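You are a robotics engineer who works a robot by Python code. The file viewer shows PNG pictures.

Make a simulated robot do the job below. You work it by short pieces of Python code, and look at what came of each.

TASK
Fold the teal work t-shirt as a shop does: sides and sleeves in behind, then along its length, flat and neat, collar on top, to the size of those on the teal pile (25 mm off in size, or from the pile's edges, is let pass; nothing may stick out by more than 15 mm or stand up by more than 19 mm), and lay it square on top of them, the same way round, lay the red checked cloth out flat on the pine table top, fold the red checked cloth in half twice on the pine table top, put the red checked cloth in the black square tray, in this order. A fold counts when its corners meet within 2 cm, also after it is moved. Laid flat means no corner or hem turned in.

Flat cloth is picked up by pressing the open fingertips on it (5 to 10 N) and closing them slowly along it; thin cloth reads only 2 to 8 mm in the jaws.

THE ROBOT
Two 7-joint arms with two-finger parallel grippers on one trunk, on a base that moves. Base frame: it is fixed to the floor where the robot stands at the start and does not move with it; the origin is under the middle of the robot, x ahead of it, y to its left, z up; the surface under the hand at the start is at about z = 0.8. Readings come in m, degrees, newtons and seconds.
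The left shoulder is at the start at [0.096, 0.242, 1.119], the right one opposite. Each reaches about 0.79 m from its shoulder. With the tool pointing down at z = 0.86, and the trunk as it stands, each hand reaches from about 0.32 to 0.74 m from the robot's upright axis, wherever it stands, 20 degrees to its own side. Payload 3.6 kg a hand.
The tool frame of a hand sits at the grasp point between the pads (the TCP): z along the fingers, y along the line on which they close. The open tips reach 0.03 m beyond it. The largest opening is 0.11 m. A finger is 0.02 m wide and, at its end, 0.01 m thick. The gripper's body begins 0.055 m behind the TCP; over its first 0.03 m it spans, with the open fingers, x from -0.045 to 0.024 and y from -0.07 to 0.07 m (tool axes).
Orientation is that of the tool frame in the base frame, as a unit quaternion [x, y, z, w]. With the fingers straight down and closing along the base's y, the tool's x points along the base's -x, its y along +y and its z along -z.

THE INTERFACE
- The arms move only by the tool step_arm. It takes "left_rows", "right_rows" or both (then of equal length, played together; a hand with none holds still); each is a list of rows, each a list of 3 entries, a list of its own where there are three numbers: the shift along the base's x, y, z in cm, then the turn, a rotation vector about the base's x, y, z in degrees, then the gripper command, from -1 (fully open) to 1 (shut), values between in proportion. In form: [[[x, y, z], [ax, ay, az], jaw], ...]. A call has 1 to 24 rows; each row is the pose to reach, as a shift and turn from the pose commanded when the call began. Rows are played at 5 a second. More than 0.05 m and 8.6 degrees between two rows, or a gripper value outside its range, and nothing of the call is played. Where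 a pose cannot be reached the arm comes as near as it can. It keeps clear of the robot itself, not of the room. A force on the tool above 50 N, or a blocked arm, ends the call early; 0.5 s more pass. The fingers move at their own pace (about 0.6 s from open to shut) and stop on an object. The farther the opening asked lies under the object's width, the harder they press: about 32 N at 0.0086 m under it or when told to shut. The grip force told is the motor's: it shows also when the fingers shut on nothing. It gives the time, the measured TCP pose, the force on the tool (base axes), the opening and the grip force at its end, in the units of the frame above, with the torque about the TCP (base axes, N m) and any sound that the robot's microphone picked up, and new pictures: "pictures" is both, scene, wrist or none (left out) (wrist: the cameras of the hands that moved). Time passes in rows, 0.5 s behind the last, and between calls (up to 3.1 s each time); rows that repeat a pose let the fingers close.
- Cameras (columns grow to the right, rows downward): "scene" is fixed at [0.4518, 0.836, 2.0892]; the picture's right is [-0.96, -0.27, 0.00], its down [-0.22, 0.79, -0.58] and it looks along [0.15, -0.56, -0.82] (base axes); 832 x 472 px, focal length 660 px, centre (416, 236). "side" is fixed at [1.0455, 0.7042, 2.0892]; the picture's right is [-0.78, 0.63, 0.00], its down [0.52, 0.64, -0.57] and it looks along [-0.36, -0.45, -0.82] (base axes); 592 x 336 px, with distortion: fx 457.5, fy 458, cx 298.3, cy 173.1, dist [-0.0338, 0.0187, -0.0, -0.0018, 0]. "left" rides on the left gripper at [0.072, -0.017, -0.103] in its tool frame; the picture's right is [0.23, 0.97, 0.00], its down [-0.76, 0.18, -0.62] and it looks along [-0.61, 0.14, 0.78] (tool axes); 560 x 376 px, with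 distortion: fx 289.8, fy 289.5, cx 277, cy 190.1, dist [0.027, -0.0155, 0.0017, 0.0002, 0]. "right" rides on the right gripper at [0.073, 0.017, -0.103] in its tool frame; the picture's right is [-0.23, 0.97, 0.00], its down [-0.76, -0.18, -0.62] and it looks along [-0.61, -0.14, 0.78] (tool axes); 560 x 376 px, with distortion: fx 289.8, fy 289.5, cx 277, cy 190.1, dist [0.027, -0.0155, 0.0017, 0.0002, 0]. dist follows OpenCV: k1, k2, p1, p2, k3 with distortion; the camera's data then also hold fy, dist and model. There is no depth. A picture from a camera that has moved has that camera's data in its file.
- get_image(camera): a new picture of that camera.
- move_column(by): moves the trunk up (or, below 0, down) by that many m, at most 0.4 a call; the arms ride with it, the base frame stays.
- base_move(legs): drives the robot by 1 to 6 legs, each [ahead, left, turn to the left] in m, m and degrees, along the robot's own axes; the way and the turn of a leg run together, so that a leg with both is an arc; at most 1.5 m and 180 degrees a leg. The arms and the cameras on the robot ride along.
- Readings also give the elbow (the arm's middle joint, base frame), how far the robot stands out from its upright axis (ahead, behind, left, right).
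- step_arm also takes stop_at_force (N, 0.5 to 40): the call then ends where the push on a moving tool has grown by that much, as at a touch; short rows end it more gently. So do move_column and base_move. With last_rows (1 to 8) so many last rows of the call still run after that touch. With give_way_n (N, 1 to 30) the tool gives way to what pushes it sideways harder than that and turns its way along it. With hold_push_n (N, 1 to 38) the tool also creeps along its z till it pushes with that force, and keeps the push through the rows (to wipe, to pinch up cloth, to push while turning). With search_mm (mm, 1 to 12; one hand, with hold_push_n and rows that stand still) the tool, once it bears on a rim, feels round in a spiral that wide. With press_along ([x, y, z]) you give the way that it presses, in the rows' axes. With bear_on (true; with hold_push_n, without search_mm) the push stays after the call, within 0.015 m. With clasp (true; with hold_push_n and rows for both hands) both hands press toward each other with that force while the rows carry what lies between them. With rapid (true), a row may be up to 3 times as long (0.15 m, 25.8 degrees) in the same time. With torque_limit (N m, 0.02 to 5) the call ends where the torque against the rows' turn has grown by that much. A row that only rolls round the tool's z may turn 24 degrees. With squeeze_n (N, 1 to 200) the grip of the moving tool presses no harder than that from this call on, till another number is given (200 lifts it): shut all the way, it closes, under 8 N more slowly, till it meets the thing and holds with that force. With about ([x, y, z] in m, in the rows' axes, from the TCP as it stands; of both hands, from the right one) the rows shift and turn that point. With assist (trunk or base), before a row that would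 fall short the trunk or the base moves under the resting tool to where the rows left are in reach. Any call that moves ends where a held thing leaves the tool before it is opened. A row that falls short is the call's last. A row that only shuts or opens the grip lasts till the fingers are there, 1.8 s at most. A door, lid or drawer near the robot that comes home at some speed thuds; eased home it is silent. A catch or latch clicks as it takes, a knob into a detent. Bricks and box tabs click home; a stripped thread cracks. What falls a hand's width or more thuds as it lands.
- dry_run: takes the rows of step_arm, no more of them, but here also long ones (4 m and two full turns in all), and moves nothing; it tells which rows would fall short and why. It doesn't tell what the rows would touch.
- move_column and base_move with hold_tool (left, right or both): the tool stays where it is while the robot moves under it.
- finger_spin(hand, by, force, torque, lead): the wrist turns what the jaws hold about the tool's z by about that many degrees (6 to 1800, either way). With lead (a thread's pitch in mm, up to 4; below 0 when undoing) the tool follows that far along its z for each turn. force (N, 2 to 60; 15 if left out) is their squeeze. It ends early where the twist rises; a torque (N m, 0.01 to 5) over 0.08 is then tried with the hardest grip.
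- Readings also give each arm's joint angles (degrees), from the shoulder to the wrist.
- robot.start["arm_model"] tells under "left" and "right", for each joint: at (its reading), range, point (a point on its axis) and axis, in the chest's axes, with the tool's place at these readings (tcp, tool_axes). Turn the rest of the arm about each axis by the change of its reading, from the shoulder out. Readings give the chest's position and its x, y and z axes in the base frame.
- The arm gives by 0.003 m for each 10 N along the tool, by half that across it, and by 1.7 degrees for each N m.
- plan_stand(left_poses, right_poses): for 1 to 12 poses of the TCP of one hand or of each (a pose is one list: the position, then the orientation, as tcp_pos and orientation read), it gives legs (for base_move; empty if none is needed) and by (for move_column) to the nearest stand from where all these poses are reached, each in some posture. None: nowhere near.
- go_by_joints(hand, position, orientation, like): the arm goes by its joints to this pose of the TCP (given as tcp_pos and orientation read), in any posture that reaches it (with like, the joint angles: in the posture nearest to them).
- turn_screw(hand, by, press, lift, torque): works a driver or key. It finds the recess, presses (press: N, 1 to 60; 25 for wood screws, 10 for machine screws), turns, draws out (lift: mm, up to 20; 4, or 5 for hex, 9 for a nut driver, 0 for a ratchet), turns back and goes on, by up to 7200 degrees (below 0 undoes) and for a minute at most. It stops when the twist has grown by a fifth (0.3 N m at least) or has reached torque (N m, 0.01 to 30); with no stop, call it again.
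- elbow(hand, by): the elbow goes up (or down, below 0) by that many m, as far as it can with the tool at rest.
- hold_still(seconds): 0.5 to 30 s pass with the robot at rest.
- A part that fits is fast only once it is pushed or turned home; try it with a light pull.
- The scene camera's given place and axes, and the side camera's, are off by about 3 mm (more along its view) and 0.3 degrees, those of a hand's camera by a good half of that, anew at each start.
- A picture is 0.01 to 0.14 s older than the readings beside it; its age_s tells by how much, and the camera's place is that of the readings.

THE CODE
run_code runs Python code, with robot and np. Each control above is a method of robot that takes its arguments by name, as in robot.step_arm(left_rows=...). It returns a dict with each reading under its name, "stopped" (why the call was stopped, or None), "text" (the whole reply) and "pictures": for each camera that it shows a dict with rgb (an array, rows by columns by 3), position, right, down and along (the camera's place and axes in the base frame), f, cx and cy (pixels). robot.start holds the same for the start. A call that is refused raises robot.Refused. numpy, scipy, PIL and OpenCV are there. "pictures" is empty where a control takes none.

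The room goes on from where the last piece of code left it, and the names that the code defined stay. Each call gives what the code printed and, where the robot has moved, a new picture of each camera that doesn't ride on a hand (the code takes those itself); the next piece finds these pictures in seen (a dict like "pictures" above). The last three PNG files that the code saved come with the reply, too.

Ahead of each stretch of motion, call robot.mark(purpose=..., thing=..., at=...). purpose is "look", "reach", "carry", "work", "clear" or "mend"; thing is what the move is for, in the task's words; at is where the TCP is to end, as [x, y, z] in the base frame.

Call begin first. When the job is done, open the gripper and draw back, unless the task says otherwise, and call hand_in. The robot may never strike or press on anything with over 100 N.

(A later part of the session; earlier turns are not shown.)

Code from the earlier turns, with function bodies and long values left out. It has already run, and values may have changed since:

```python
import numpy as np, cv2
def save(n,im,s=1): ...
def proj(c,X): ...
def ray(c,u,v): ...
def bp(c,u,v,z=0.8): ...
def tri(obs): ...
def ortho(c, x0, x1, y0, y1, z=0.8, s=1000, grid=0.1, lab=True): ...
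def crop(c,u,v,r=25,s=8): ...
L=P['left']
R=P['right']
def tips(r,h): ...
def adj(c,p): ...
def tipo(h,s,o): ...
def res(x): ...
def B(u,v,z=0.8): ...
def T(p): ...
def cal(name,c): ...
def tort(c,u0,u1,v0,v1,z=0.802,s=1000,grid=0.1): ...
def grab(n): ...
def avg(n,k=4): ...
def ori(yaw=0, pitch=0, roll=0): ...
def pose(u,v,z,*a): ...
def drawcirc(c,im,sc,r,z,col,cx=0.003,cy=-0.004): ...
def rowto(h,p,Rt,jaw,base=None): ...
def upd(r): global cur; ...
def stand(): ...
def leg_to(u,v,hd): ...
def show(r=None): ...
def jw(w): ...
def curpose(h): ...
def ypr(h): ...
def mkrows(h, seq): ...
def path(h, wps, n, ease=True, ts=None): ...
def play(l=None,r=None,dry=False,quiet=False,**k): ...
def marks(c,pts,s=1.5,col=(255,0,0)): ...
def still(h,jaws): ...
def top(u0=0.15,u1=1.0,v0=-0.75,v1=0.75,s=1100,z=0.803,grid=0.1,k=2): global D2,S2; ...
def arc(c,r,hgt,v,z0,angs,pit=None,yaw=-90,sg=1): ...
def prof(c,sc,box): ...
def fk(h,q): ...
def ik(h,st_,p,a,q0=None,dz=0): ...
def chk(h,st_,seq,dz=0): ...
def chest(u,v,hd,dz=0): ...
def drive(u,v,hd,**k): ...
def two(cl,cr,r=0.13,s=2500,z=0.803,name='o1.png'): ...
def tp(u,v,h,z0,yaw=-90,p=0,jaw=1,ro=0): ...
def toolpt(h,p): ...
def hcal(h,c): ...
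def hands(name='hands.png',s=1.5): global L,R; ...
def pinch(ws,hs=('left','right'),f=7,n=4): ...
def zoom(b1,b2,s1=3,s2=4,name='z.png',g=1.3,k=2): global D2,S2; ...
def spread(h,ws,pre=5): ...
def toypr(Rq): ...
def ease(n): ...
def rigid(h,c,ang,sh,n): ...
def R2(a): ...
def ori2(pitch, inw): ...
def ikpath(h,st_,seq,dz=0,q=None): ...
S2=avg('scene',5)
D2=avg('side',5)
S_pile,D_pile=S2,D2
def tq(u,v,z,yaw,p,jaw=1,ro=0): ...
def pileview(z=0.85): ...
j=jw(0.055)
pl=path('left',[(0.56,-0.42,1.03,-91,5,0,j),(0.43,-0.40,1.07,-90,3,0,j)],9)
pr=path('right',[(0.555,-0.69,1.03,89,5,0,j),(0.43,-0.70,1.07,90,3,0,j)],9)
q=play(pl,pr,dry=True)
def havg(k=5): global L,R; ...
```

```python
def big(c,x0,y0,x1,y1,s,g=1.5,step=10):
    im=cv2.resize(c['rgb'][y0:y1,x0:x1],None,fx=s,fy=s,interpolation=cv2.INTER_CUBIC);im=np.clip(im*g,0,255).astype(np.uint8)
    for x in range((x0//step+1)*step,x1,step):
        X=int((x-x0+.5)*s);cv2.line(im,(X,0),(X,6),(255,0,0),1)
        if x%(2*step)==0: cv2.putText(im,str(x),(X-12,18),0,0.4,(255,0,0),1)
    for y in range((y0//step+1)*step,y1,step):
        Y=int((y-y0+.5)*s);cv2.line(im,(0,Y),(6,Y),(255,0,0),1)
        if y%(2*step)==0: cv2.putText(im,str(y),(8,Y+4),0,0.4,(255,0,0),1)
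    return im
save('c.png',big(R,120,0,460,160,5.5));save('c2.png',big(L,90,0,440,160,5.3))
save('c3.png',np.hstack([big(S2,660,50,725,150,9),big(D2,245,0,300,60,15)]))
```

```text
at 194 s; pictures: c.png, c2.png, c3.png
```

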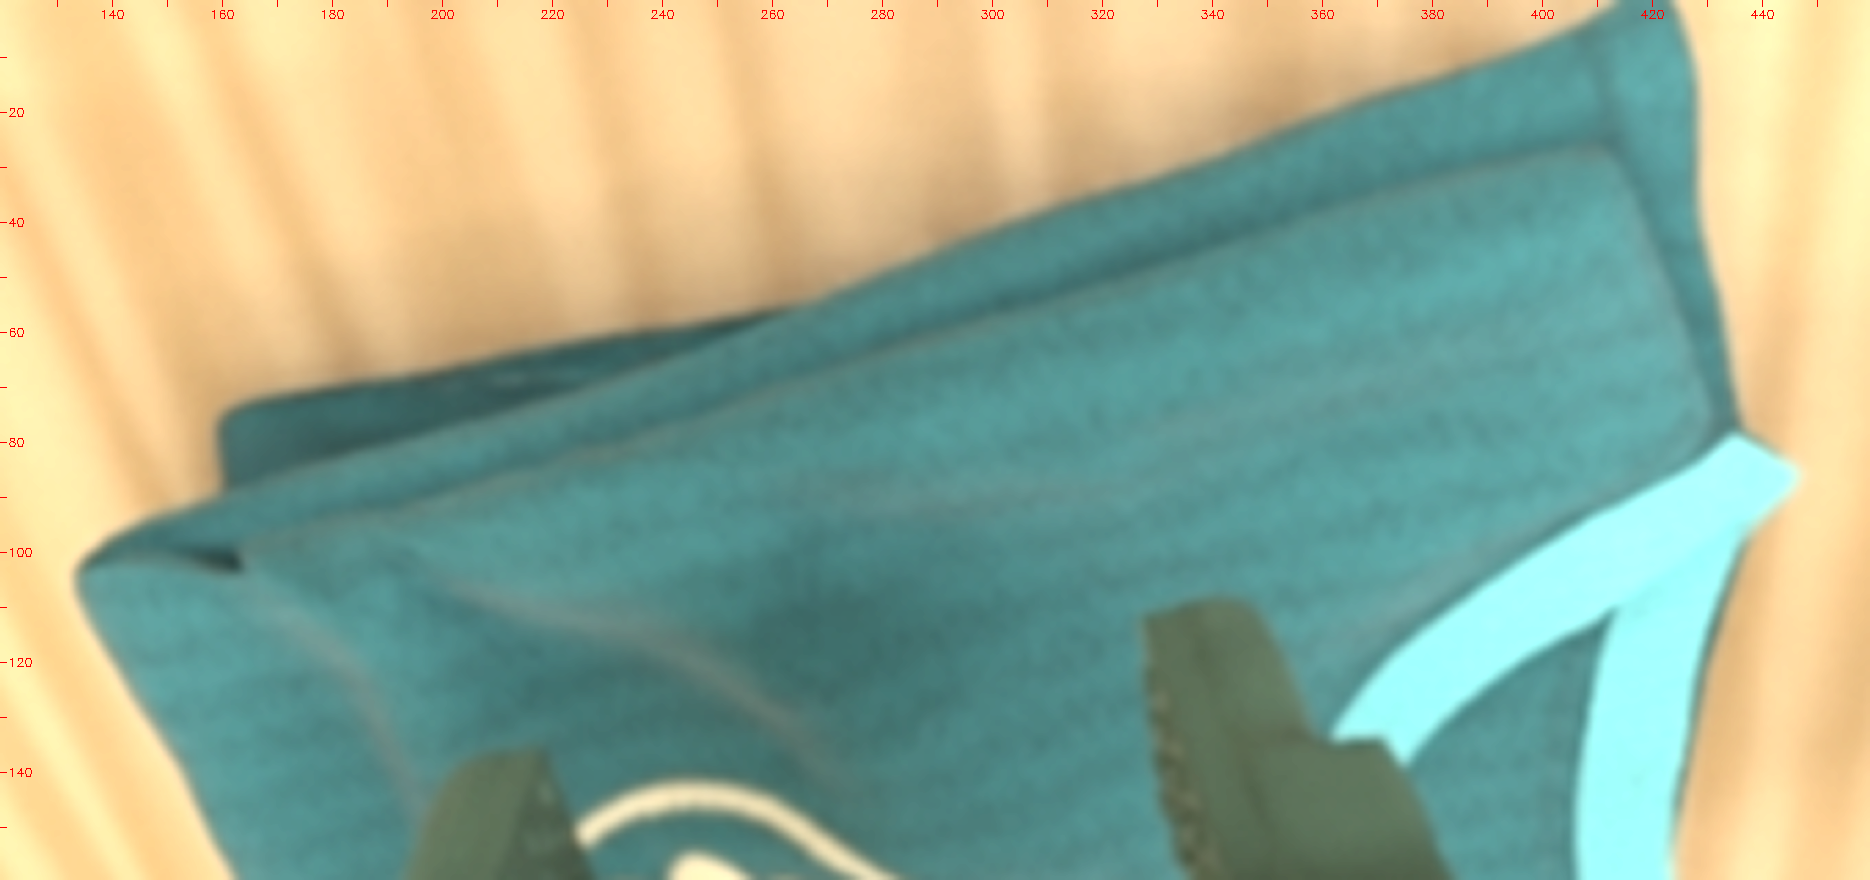

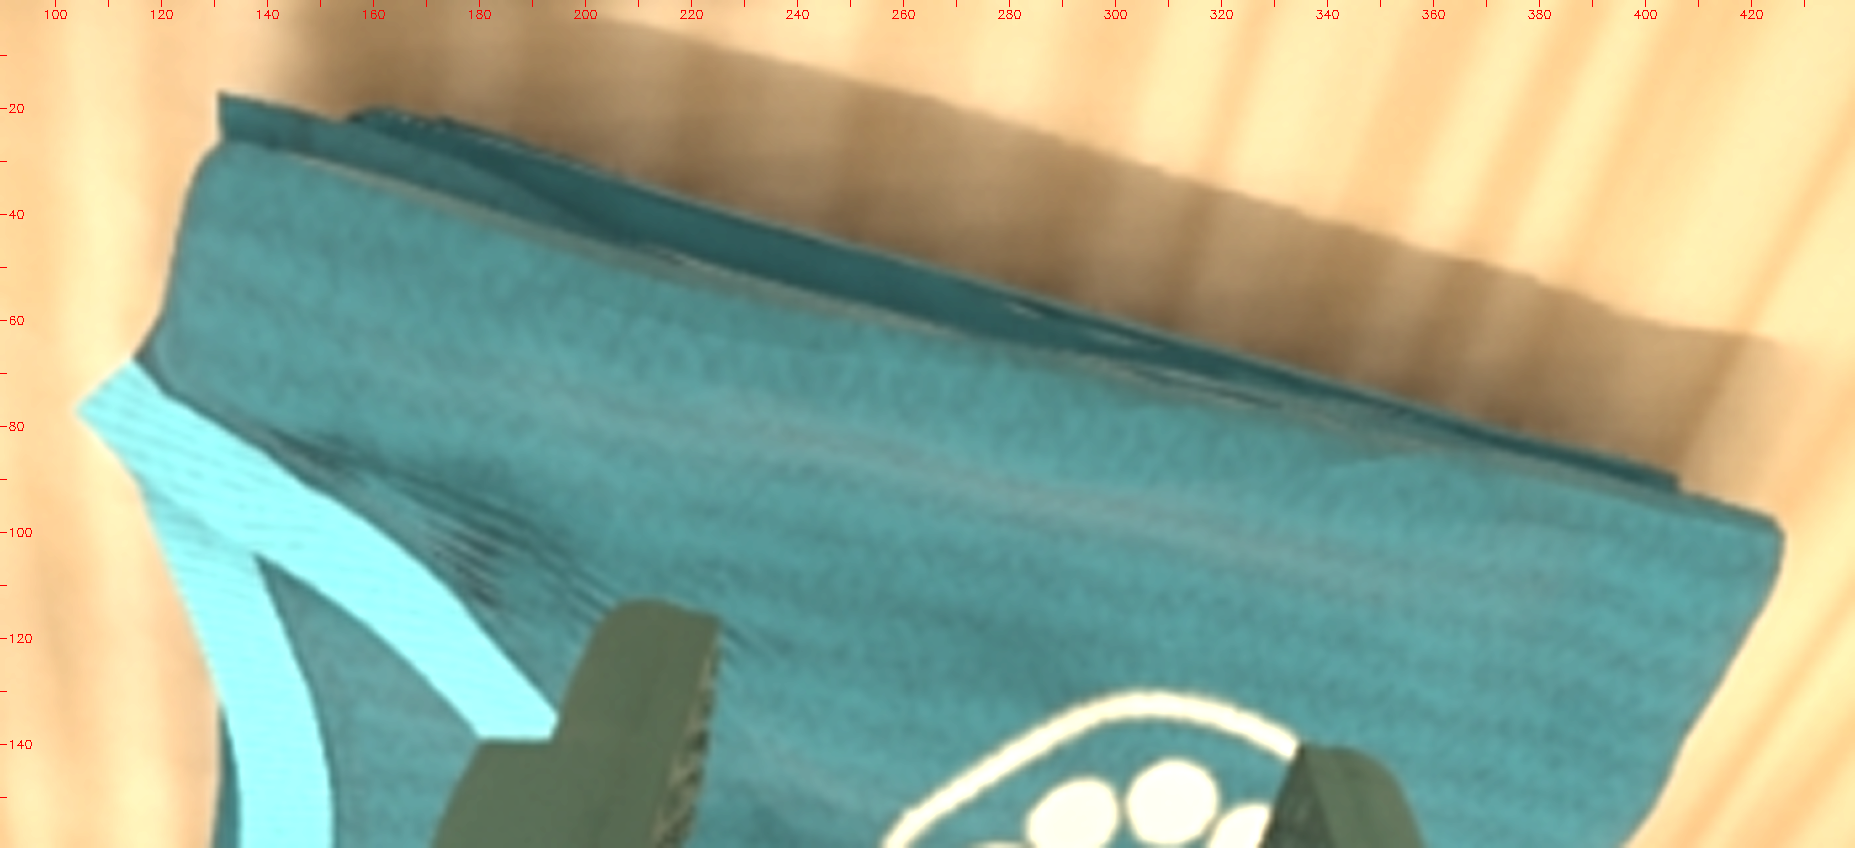

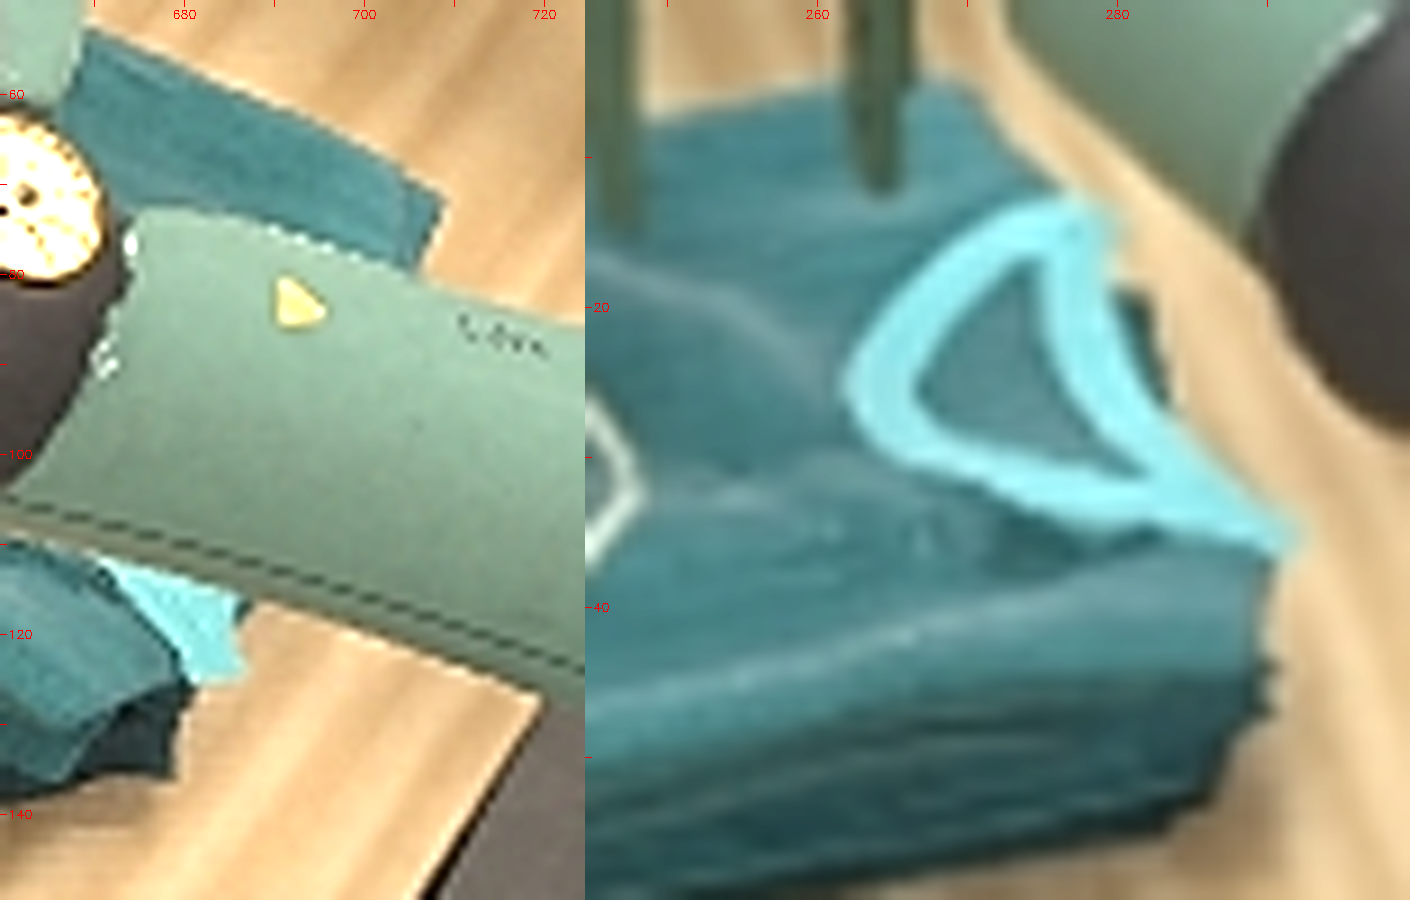

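```python
for nm,o in [('hem NR',[(R,422,-3),(S2,708.5,72)]),('top NR',[(R,412,26),(D2,269.5,5)]),('hem NL',[(L,131,17),(S2,666,136)]),('top NL',[(L,131,27),(S2,670,130)]),
 ('FR',[(R,134,103),(S2,605,28),(D2,201,19)]),('FL',[(L,425,98),(S2,560,79),(D2,213,59)]),('tipL',[(L,104,77),(S2,686.5,124),(D2,292,35.5)]),('tipR',[(R,446,86),(L,126,189),(D2,279,14)]),('logo',[(L,512/1.7,296/1.7),(R,438/1.7,314/1.7)]),('pile FR',[(R,160,75),(S_pile,607,40)])]:
    X,e=tri(o);print(nm,T(X).round(3),[x.tolist() for x in e])
for z in(0.83,0.84,0.85):
    print(z,[T(bp(R,u,v,z)).round(3)[:2].tolist() for u,v in[(414,0),(360,20),(300,42),(240,66),(160,90)]])
    print(z,'top',[T(bp(R,u,v,z+0.01)).round(3)[:2].tolist() for u,v in[(410,26),(360,39),(300,57),(240,77),(170,97)]])
    print(z,'left',[T(bp(L,u,v,z)).round(3)[:2].tolist() for u,v in[(131,17),(170,27),(210,46),(300,68),(420,96)]])
```

```text
hem NR [ 0.296 -0.712  0.837] [[1.3, -0.6], [-0.4, -0.0]]
top NR [ 0.305 -0.692  0.854] [[5.6, -0.8], [-1.0, 0.4]]
hem NL [ 0.294 -0.403  0.841] [[-4.8, 1.7], [-2.0, 0.3]]
top NL [ 0.295 -0.41   0.855] [[-8.4, 3.2], [-3.4, 0.6]]
FR [ 0.61  -0.684  0.86 ] [[0.9, -0.2], [-0.4, -0.1], [0.0, -0.2]]
FL [ 0.611 -0.407  0.866] [[-1.3, 1.2], [-1.4, -0.5], [0.8, 0.0]]
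tipL [ 0.267 -0.464  0.851] [[-3.7, 2.6], [-1.8, 0.1], [0.3, 0.3]]
tipR [ 0.275 -0.623  0.847] [[-4.8, 1.3], [-2.4, 3.5], [0.7, 0.8]]
logo [ 0.507 -0.538  0.856] [[-0.7, -0.3], [-0.7, 0.3]]
pile FR [ 0.594 -0.696  0.814] [[-2.6, 0.7], [0.7, 0.8]]
0.83 [[0.302, -0.709], [0.353, -0.704], [0.416, -0.698], [0.487, -0.689], [0.591, -0.683]]
0.83 top [[0.308, -0.69], [0.356, -0.689], [0.419, -0.686], [0.488, -0.68], [0.578, -0.676]]
0.83 left [[0.295, -0.402], [0.332, -0.403], [0.373, -0.412], [0.474, -0.413], [0.629, -0.414]]
0.84 [[0.305, -0.711], [0.355, -0.706], [0.416, -0.7], [0.485, -0.691], [0.585, -0.686]]
0.84 top [[0.311, -0.692], [0.357, -0.691], [0.418, -0.688], [0.486, -0.683], [0.572, -0.679]]
0.84 left [[0.299, -0.4], [0.335, -0.401], [0.374, -0.409], [0.472, -0.411], [0.622, -0.411]]
0.85 [[0.308, -0.713], [0.357, -0.708], [0.416, -0.702], [0.482, -0.694], [0.58, -0.689]]
0.85 top [[0.314, -0.695], [0.359, -0.694], [0.418, -0.691], [0.483, -0.685], [0.567, -0.682]]
0.85 left [[0.302, -0.398], [0.337, -0.398], [0.375, -0.407], [0.47, -0.408], [0.616, -0.409]]
at 194 s; pictures: none, as the robot has not moved
```

```python
import inspect
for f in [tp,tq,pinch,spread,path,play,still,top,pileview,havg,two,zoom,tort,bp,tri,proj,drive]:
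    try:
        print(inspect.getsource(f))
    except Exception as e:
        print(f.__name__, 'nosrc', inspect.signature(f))
S2=avg('scene',4); D2=avg('side',4)
L,R=havg()
two(L,R)
pileview(0.85)
show()
```

```text
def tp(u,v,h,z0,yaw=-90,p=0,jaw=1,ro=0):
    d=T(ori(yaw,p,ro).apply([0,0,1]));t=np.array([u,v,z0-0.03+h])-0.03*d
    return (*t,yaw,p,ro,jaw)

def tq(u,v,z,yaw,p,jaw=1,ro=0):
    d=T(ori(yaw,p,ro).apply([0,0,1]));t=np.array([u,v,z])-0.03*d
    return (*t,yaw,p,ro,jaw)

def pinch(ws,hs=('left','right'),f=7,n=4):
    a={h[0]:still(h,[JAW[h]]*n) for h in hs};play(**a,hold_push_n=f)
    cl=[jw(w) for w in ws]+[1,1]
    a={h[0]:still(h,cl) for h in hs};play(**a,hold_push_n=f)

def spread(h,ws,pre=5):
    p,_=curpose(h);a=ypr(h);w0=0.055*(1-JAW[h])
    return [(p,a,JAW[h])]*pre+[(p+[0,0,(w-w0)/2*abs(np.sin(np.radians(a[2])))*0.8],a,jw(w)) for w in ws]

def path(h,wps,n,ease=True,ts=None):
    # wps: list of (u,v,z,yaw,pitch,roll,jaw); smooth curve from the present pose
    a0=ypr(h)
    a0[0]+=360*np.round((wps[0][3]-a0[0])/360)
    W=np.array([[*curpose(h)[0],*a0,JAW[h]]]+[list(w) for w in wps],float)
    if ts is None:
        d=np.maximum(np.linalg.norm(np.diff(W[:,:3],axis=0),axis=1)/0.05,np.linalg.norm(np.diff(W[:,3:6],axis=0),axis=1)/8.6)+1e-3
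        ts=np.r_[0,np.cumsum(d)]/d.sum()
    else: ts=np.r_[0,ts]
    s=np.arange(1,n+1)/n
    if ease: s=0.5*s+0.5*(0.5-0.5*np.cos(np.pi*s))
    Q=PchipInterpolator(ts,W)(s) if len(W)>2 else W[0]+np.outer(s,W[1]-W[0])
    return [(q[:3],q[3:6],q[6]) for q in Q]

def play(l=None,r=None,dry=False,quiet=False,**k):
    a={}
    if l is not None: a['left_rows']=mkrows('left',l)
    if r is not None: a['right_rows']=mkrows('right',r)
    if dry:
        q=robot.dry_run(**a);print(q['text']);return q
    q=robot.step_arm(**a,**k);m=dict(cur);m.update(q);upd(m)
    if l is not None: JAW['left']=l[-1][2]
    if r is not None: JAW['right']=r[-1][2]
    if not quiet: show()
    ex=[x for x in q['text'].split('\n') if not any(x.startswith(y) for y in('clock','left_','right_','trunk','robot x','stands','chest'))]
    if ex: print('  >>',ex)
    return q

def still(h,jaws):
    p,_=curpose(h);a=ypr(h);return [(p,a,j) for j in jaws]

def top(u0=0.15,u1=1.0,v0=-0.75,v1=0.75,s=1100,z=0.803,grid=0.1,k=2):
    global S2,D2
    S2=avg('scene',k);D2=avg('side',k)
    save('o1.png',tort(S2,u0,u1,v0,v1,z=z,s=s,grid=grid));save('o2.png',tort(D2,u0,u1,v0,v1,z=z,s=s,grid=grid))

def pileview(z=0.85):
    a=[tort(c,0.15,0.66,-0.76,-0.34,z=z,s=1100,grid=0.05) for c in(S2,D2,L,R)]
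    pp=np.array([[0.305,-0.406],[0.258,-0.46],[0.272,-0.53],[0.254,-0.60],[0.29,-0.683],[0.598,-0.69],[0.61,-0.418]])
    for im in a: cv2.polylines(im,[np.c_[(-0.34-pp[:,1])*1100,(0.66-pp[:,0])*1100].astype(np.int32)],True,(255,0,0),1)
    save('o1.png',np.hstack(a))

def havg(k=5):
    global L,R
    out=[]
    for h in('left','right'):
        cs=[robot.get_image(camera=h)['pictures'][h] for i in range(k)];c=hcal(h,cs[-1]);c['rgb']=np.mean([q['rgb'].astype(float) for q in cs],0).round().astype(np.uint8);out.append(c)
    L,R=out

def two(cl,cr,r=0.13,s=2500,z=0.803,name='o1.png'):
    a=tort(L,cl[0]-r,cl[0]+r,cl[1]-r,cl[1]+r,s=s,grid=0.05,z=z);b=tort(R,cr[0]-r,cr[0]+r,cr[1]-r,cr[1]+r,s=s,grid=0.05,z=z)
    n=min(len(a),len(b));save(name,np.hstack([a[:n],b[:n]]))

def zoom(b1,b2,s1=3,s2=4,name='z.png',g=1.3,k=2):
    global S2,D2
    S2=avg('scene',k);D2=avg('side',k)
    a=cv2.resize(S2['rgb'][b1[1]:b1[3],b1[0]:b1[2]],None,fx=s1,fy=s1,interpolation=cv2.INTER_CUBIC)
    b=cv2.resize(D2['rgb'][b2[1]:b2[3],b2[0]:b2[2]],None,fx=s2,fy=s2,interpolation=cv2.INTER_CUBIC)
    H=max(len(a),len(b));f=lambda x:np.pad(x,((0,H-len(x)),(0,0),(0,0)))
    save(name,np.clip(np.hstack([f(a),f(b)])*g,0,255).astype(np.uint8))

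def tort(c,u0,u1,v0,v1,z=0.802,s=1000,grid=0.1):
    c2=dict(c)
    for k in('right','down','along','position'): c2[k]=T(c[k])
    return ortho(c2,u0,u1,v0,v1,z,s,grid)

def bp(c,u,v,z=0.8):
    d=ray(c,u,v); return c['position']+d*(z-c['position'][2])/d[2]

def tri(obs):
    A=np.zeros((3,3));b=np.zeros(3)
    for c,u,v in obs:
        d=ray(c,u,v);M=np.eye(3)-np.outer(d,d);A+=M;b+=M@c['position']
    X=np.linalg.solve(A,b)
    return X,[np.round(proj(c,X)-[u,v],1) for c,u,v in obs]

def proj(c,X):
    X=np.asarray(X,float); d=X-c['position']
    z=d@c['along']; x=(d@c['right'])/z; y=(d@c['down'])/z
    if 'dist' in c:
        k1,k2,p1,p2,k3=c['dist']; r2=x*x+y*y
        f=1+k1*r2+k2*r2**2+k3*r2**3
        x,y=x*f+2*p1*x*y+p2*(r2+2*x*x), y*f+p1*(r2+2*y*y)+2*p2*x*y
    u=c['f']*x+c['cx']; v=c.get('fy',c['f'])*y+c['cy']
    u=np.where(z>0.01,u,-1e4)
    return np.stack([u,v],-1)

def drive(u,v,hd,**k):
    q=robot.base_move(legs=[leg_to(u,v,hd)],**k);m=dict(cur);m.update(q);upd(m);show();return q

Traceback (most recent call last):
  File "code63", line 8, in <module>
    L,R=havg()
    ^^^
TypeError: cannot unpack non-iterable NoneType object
at 194 s; pictures: none, as the robot has not moved
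```

```python
havg()
pileview(0.85)
save('h.png',np.hstack([L['rgb'],R['rgb']]))
save('s.png',S2['rgb'])
show()
```

```text
t 193.9 stopped: None stand [-0.027 -0.538 -1.98 ]
  left [ 0.4295 -0.3994  1.0701] ypr [-90.    3.4  -0.1] F [-0.1 -0.1  0. ] w 0.0547 g 0.1 [120.8, 39.4, -84.7, 112.2, 149.2, -123.1, 29.1]
  right [ 0.429  -0.6997  1.0695] ypr [89.6  3.   0.1] F [-0.1  0.3 -0.2] w 0.0547 g 0.1 [120.2, 38.2, -84.7, 109.8, 148.8, -123.1, 24.8]
at 194 s; pictures: o1.png, h.png, s.png
```

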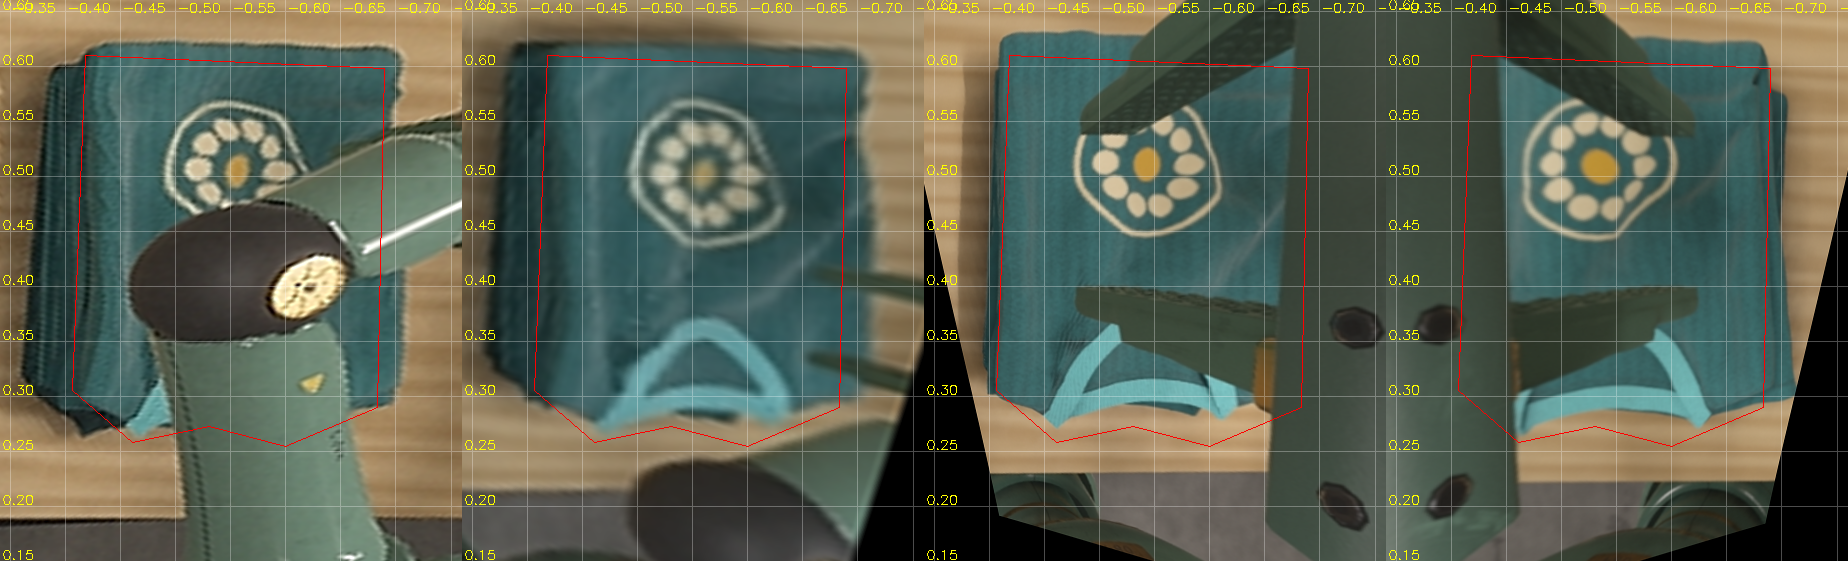

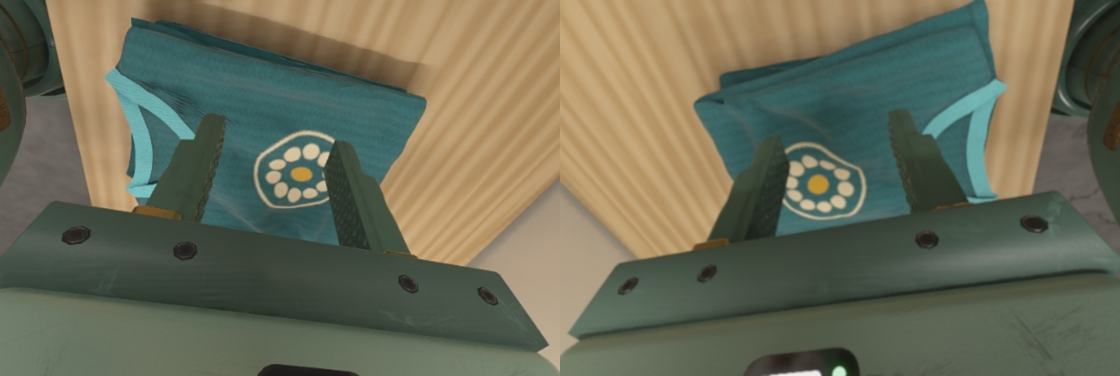

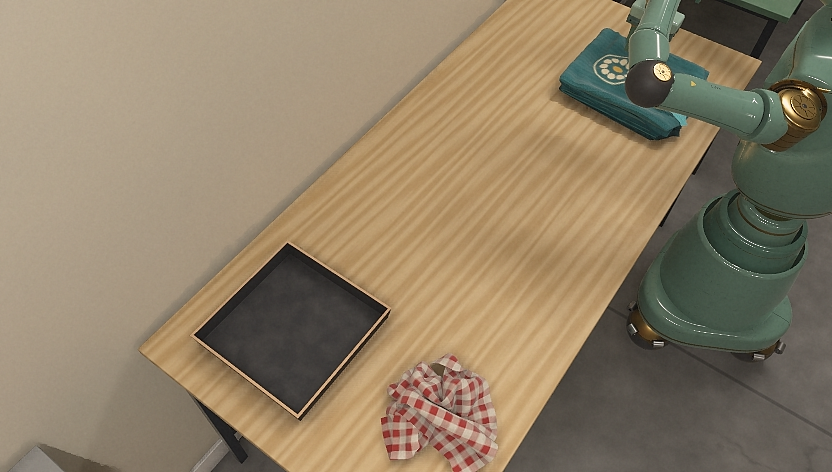

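```python
a=cv2.resize(R['rgb'][0:140,120:470],None,fx=5,fy=5,interpolation=cv2.INTER_CUBIC)
save('a.png',np.clip(a*1.5,0,255).astype(np.uint8))
a=cv2.resize(L['rgb'][0:140,90:440],None,fx=5,fy=5,interpolation=cv2.INTER_CUBIC)
save('b.png',np.clip(a*1.5,0,255).astype(np.uint8))
a=tort(R,0.22,0.66,-0.78,-0.56,z=0.84,s=2200,grid=0.05);b=tort(L,0.22,0.66,-0.54,-0.32,z=0.84,s=2200,grid=0.05)
save('c.png',np.clip(np.hstack([b,a])*1.3,0,255).astype(np.uint8))
print(T(R['position']),T(L['position']))
```

```text
[ 0.40605653 -0.77290081  1.17155801] [ 0.40647461 -0.3247278   1.17141034]
at 194 s; pictures: a.png, b.png, c.png
```

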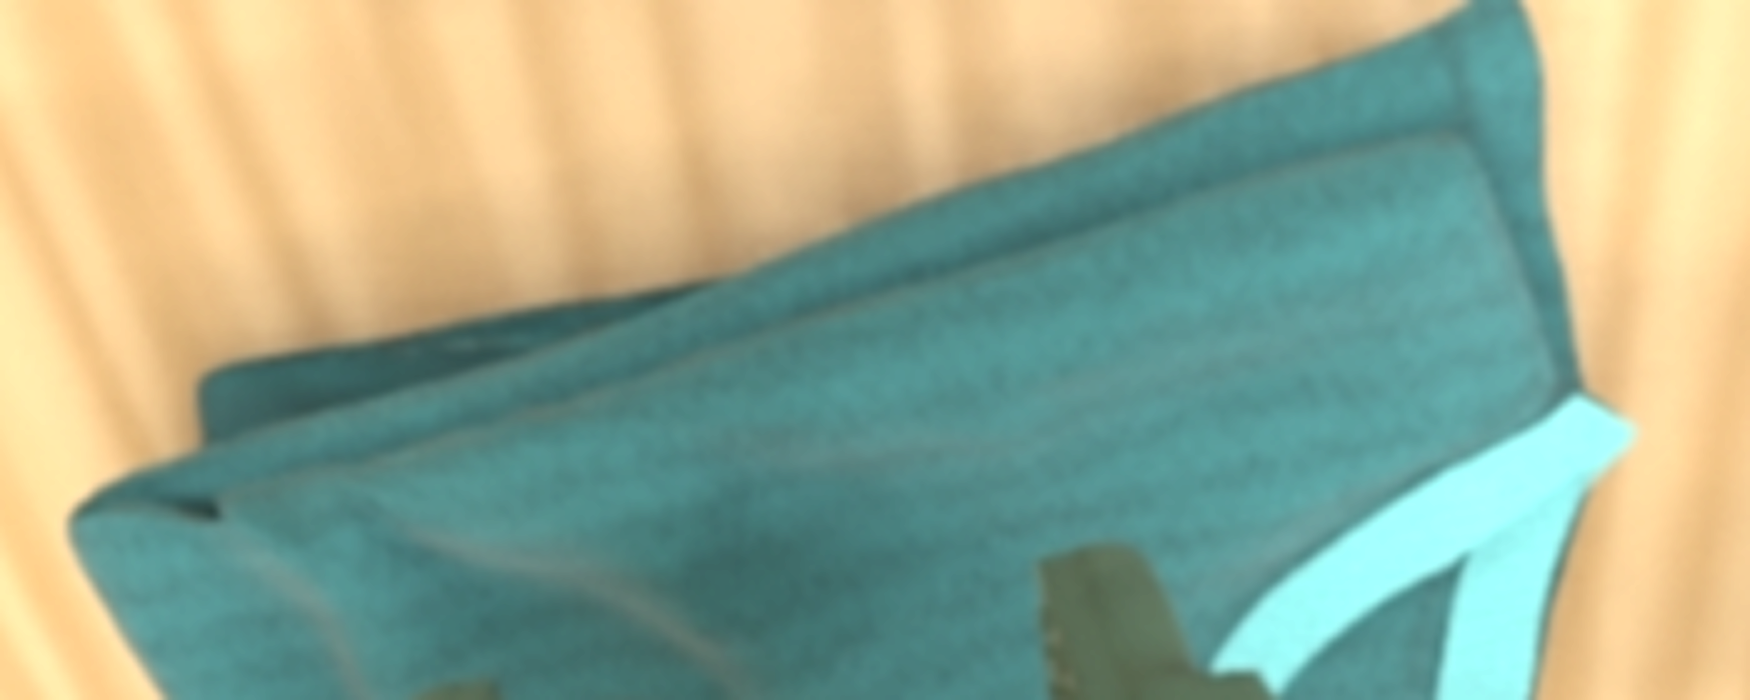

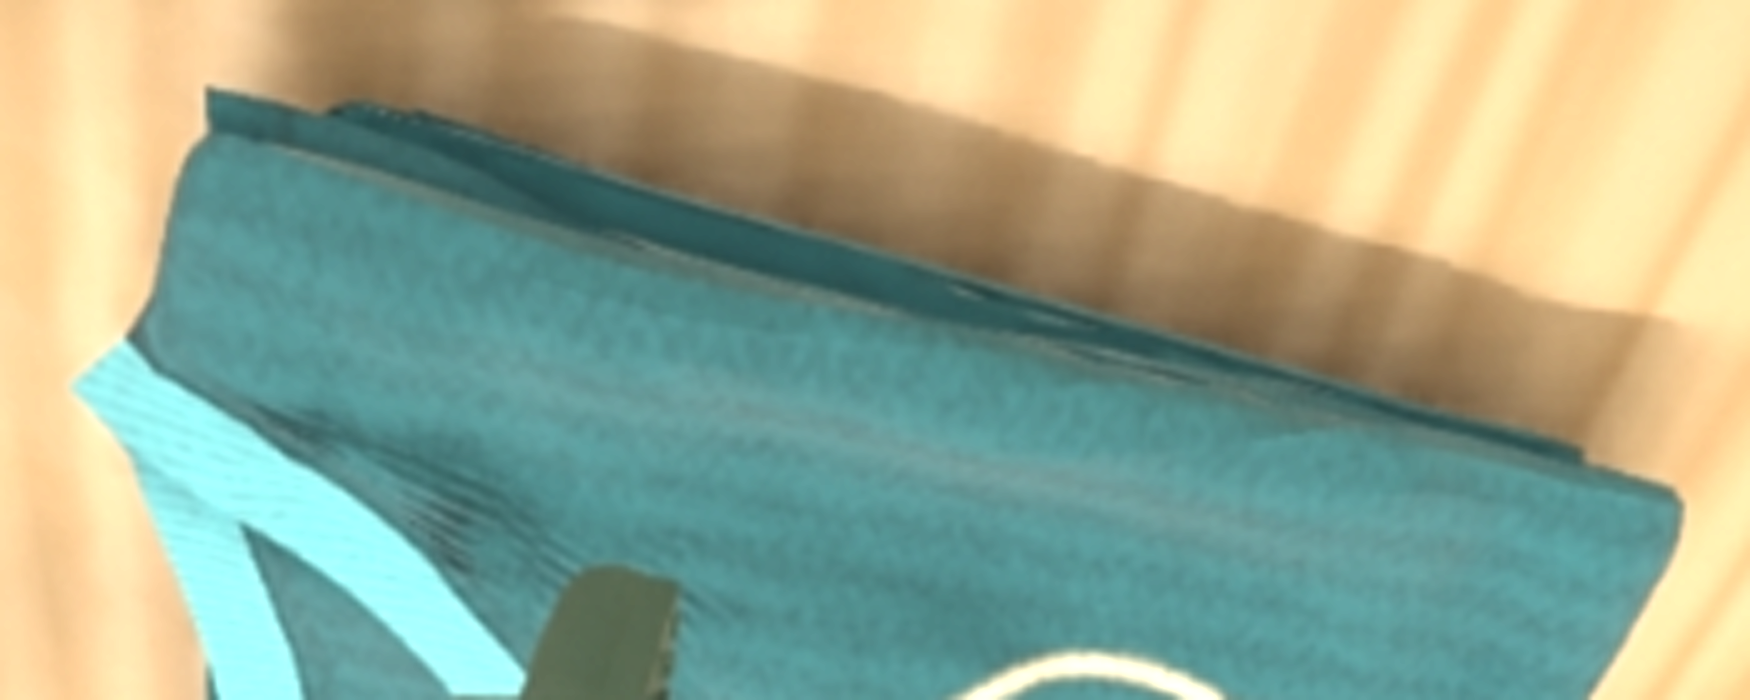

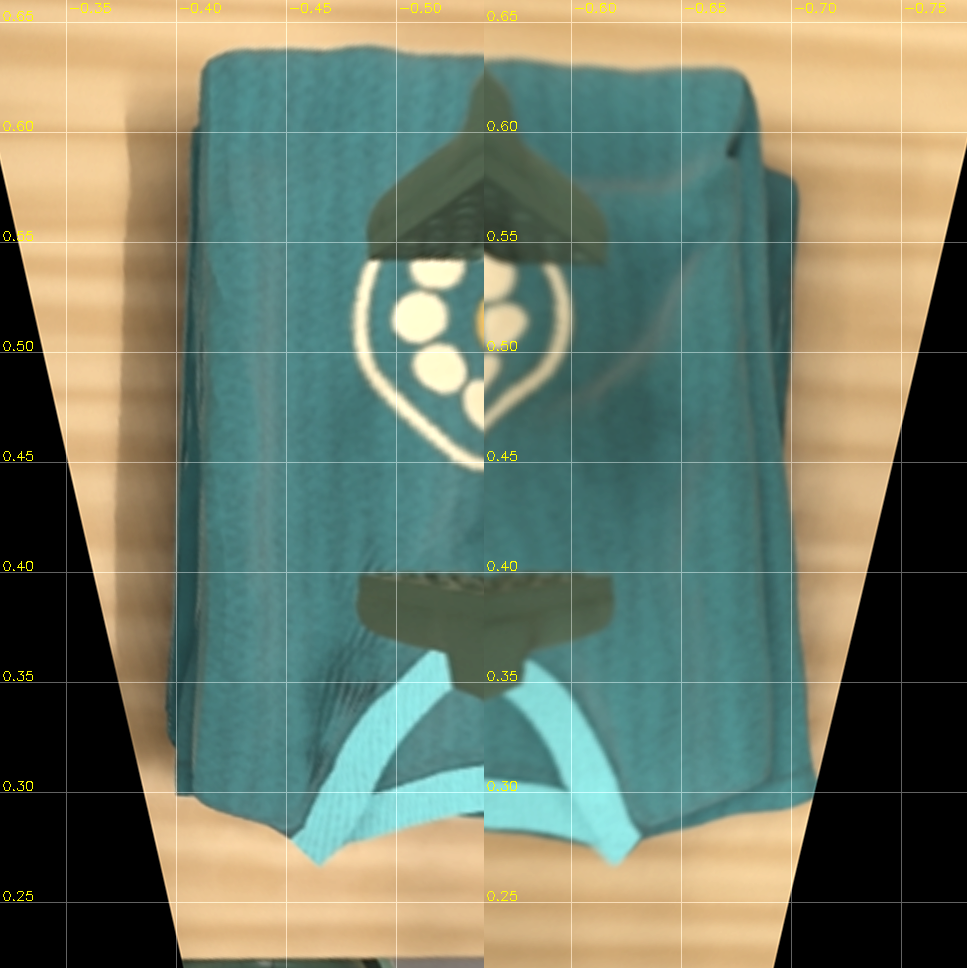

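```python
w=[tq(0.345,-0.745,0.90,90,0,jw(0.055)),tq(0.339,-0.738,0.826,90,0,jw(0.055))]
r=path('right',w,9)
q=play(r=r,dry=True)
if 'every row' in q['text']:
    robot.mark(purpose='mend',thing='teal work t-shirt',at=list(B(*w[-1][:3])))
    play(r=r,stop_at_force=None) if False else play(r=r)
    havg()
    save('h.png',np.clip(cv2.resize(R['rgb'],None,fx=2.5,fy=2.5,interpolation=cv2.INTER_CUBIC)*1.4,0,255).astype(np.uint8))
    save('c.png',np.clip(tort(R,0.24,0.48,-0.78,-0.6,z=0.837,s=4000,grid=0.02)*1.3,0,255).astype(np.uint8))
```

```text
every row is in reach
t 196.0 stopped: None stand [-0.027 -0.538 -1.98 ]
  left [ 0.4297 -0.3998  1.0702] ypr [-90.    3.2  -0.1] F [ 0.   0.2 -0.4] w 0.0547 g 0.0 [120.8, 39.3, -84.8, 112.0, 149.3, -123.1, 29.1]
  right [ 0.3399 -0.7376  0.8564] ypr [90.3 -0.  -0.3] F [-0.3  0.2  0.1] w 0.0547 g 0.0 [89.1, 51.8, -90.9, 133.9, 109.9, -106.4, 24.1]
  >> ["right joints allow a turn about the tool's z of: [150.0, -220.0]"]
at 196 s; pictures: scene, side, h.png, c.png
```

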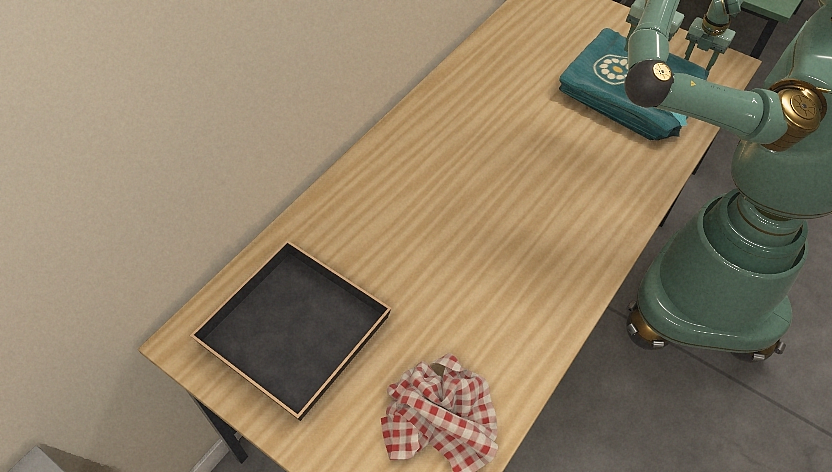

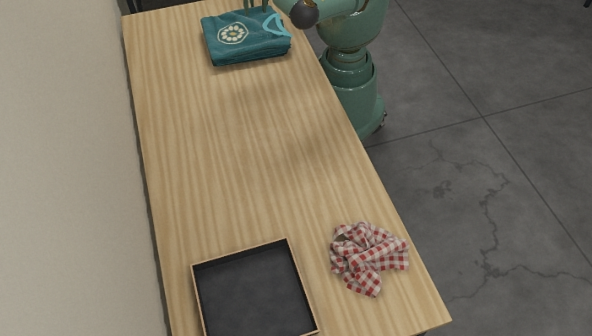

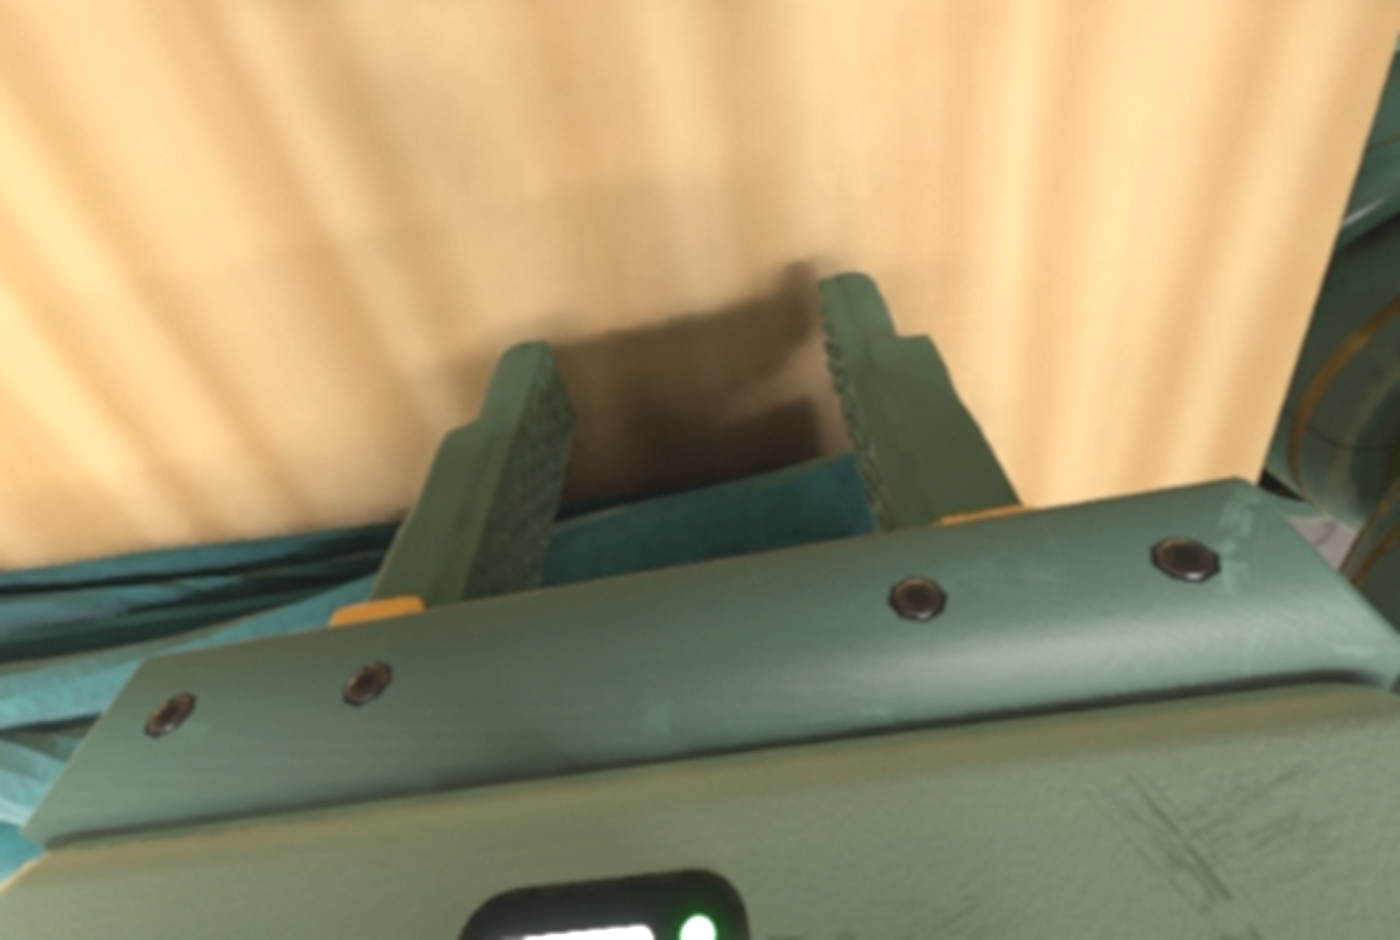

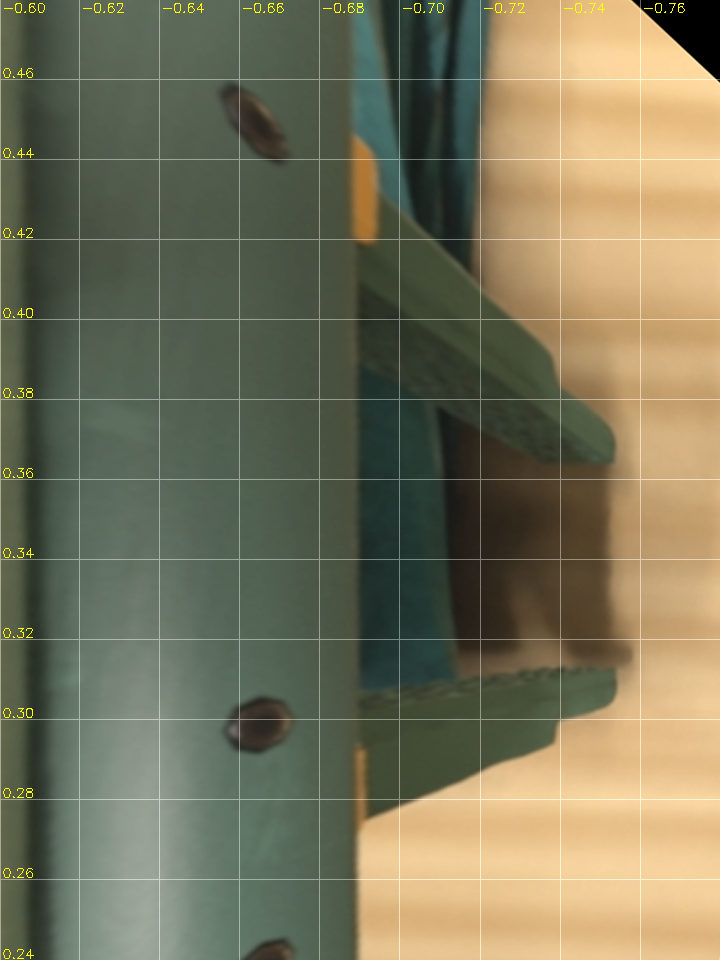

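```python
w=[tq(0.340,-0.725,0.820,90,0,jw(0.055)),tq(0.340,-0.697,0.820,90,0,jw(0.055))]
r=path('right',w,8)
robot.mark(purpose='mend',thing='teal work t-shirt',at=list(B(*w[-1][:3])))
L0=L
play(r=r,stop_at_force=6)
havg();S2=avg('scene',3);D2=avg('side',3)
save('h.png',np.clip(cv2.resize(R['rgb'][60:300,60:460],None,fx=3,fy=3,interpolation=cv2.INTER_CUBIC)*1.5,0,255).astype(np.uint8))
save('c.png',np.clip(np.hstack([tort(c,0.22,0.66,-0.66,-0.36,z=0.84,s=2000,grid=0.05) for c in(L0,L)])*1.3,0,255).astype(np.uint8))
zoom((540,10,740,160),(180,0,320,80),4,6)
```

```text
t 198.3 stopped: None stand [-0.027 -0.538 -1.98 ]
  left [ 0.4296 -0.3997  1.0701] ypr [-90.    3.2  -0.1] F [-0.   0.3 -0.4] w 0.0547 g 0.1 [120.6, 39.3, -84.8, 112.0, 149.2, -123.1, 29.0]
  right [ 0.3395 -0.6975  0.8511] ypr [89.8 -0.3  0.1] F [-0.4 -0.4  0.1] w 0.0547 g 0.0 [88.3, 43.6, -91.4, 131.5, 109.6, -107.2, 30.7]
  >> ["right joints allow a turn about the tool's z of: [150.0, -230.0]"]
at 199 s; pictures: scene, side, h.png, c.png, z.png
```

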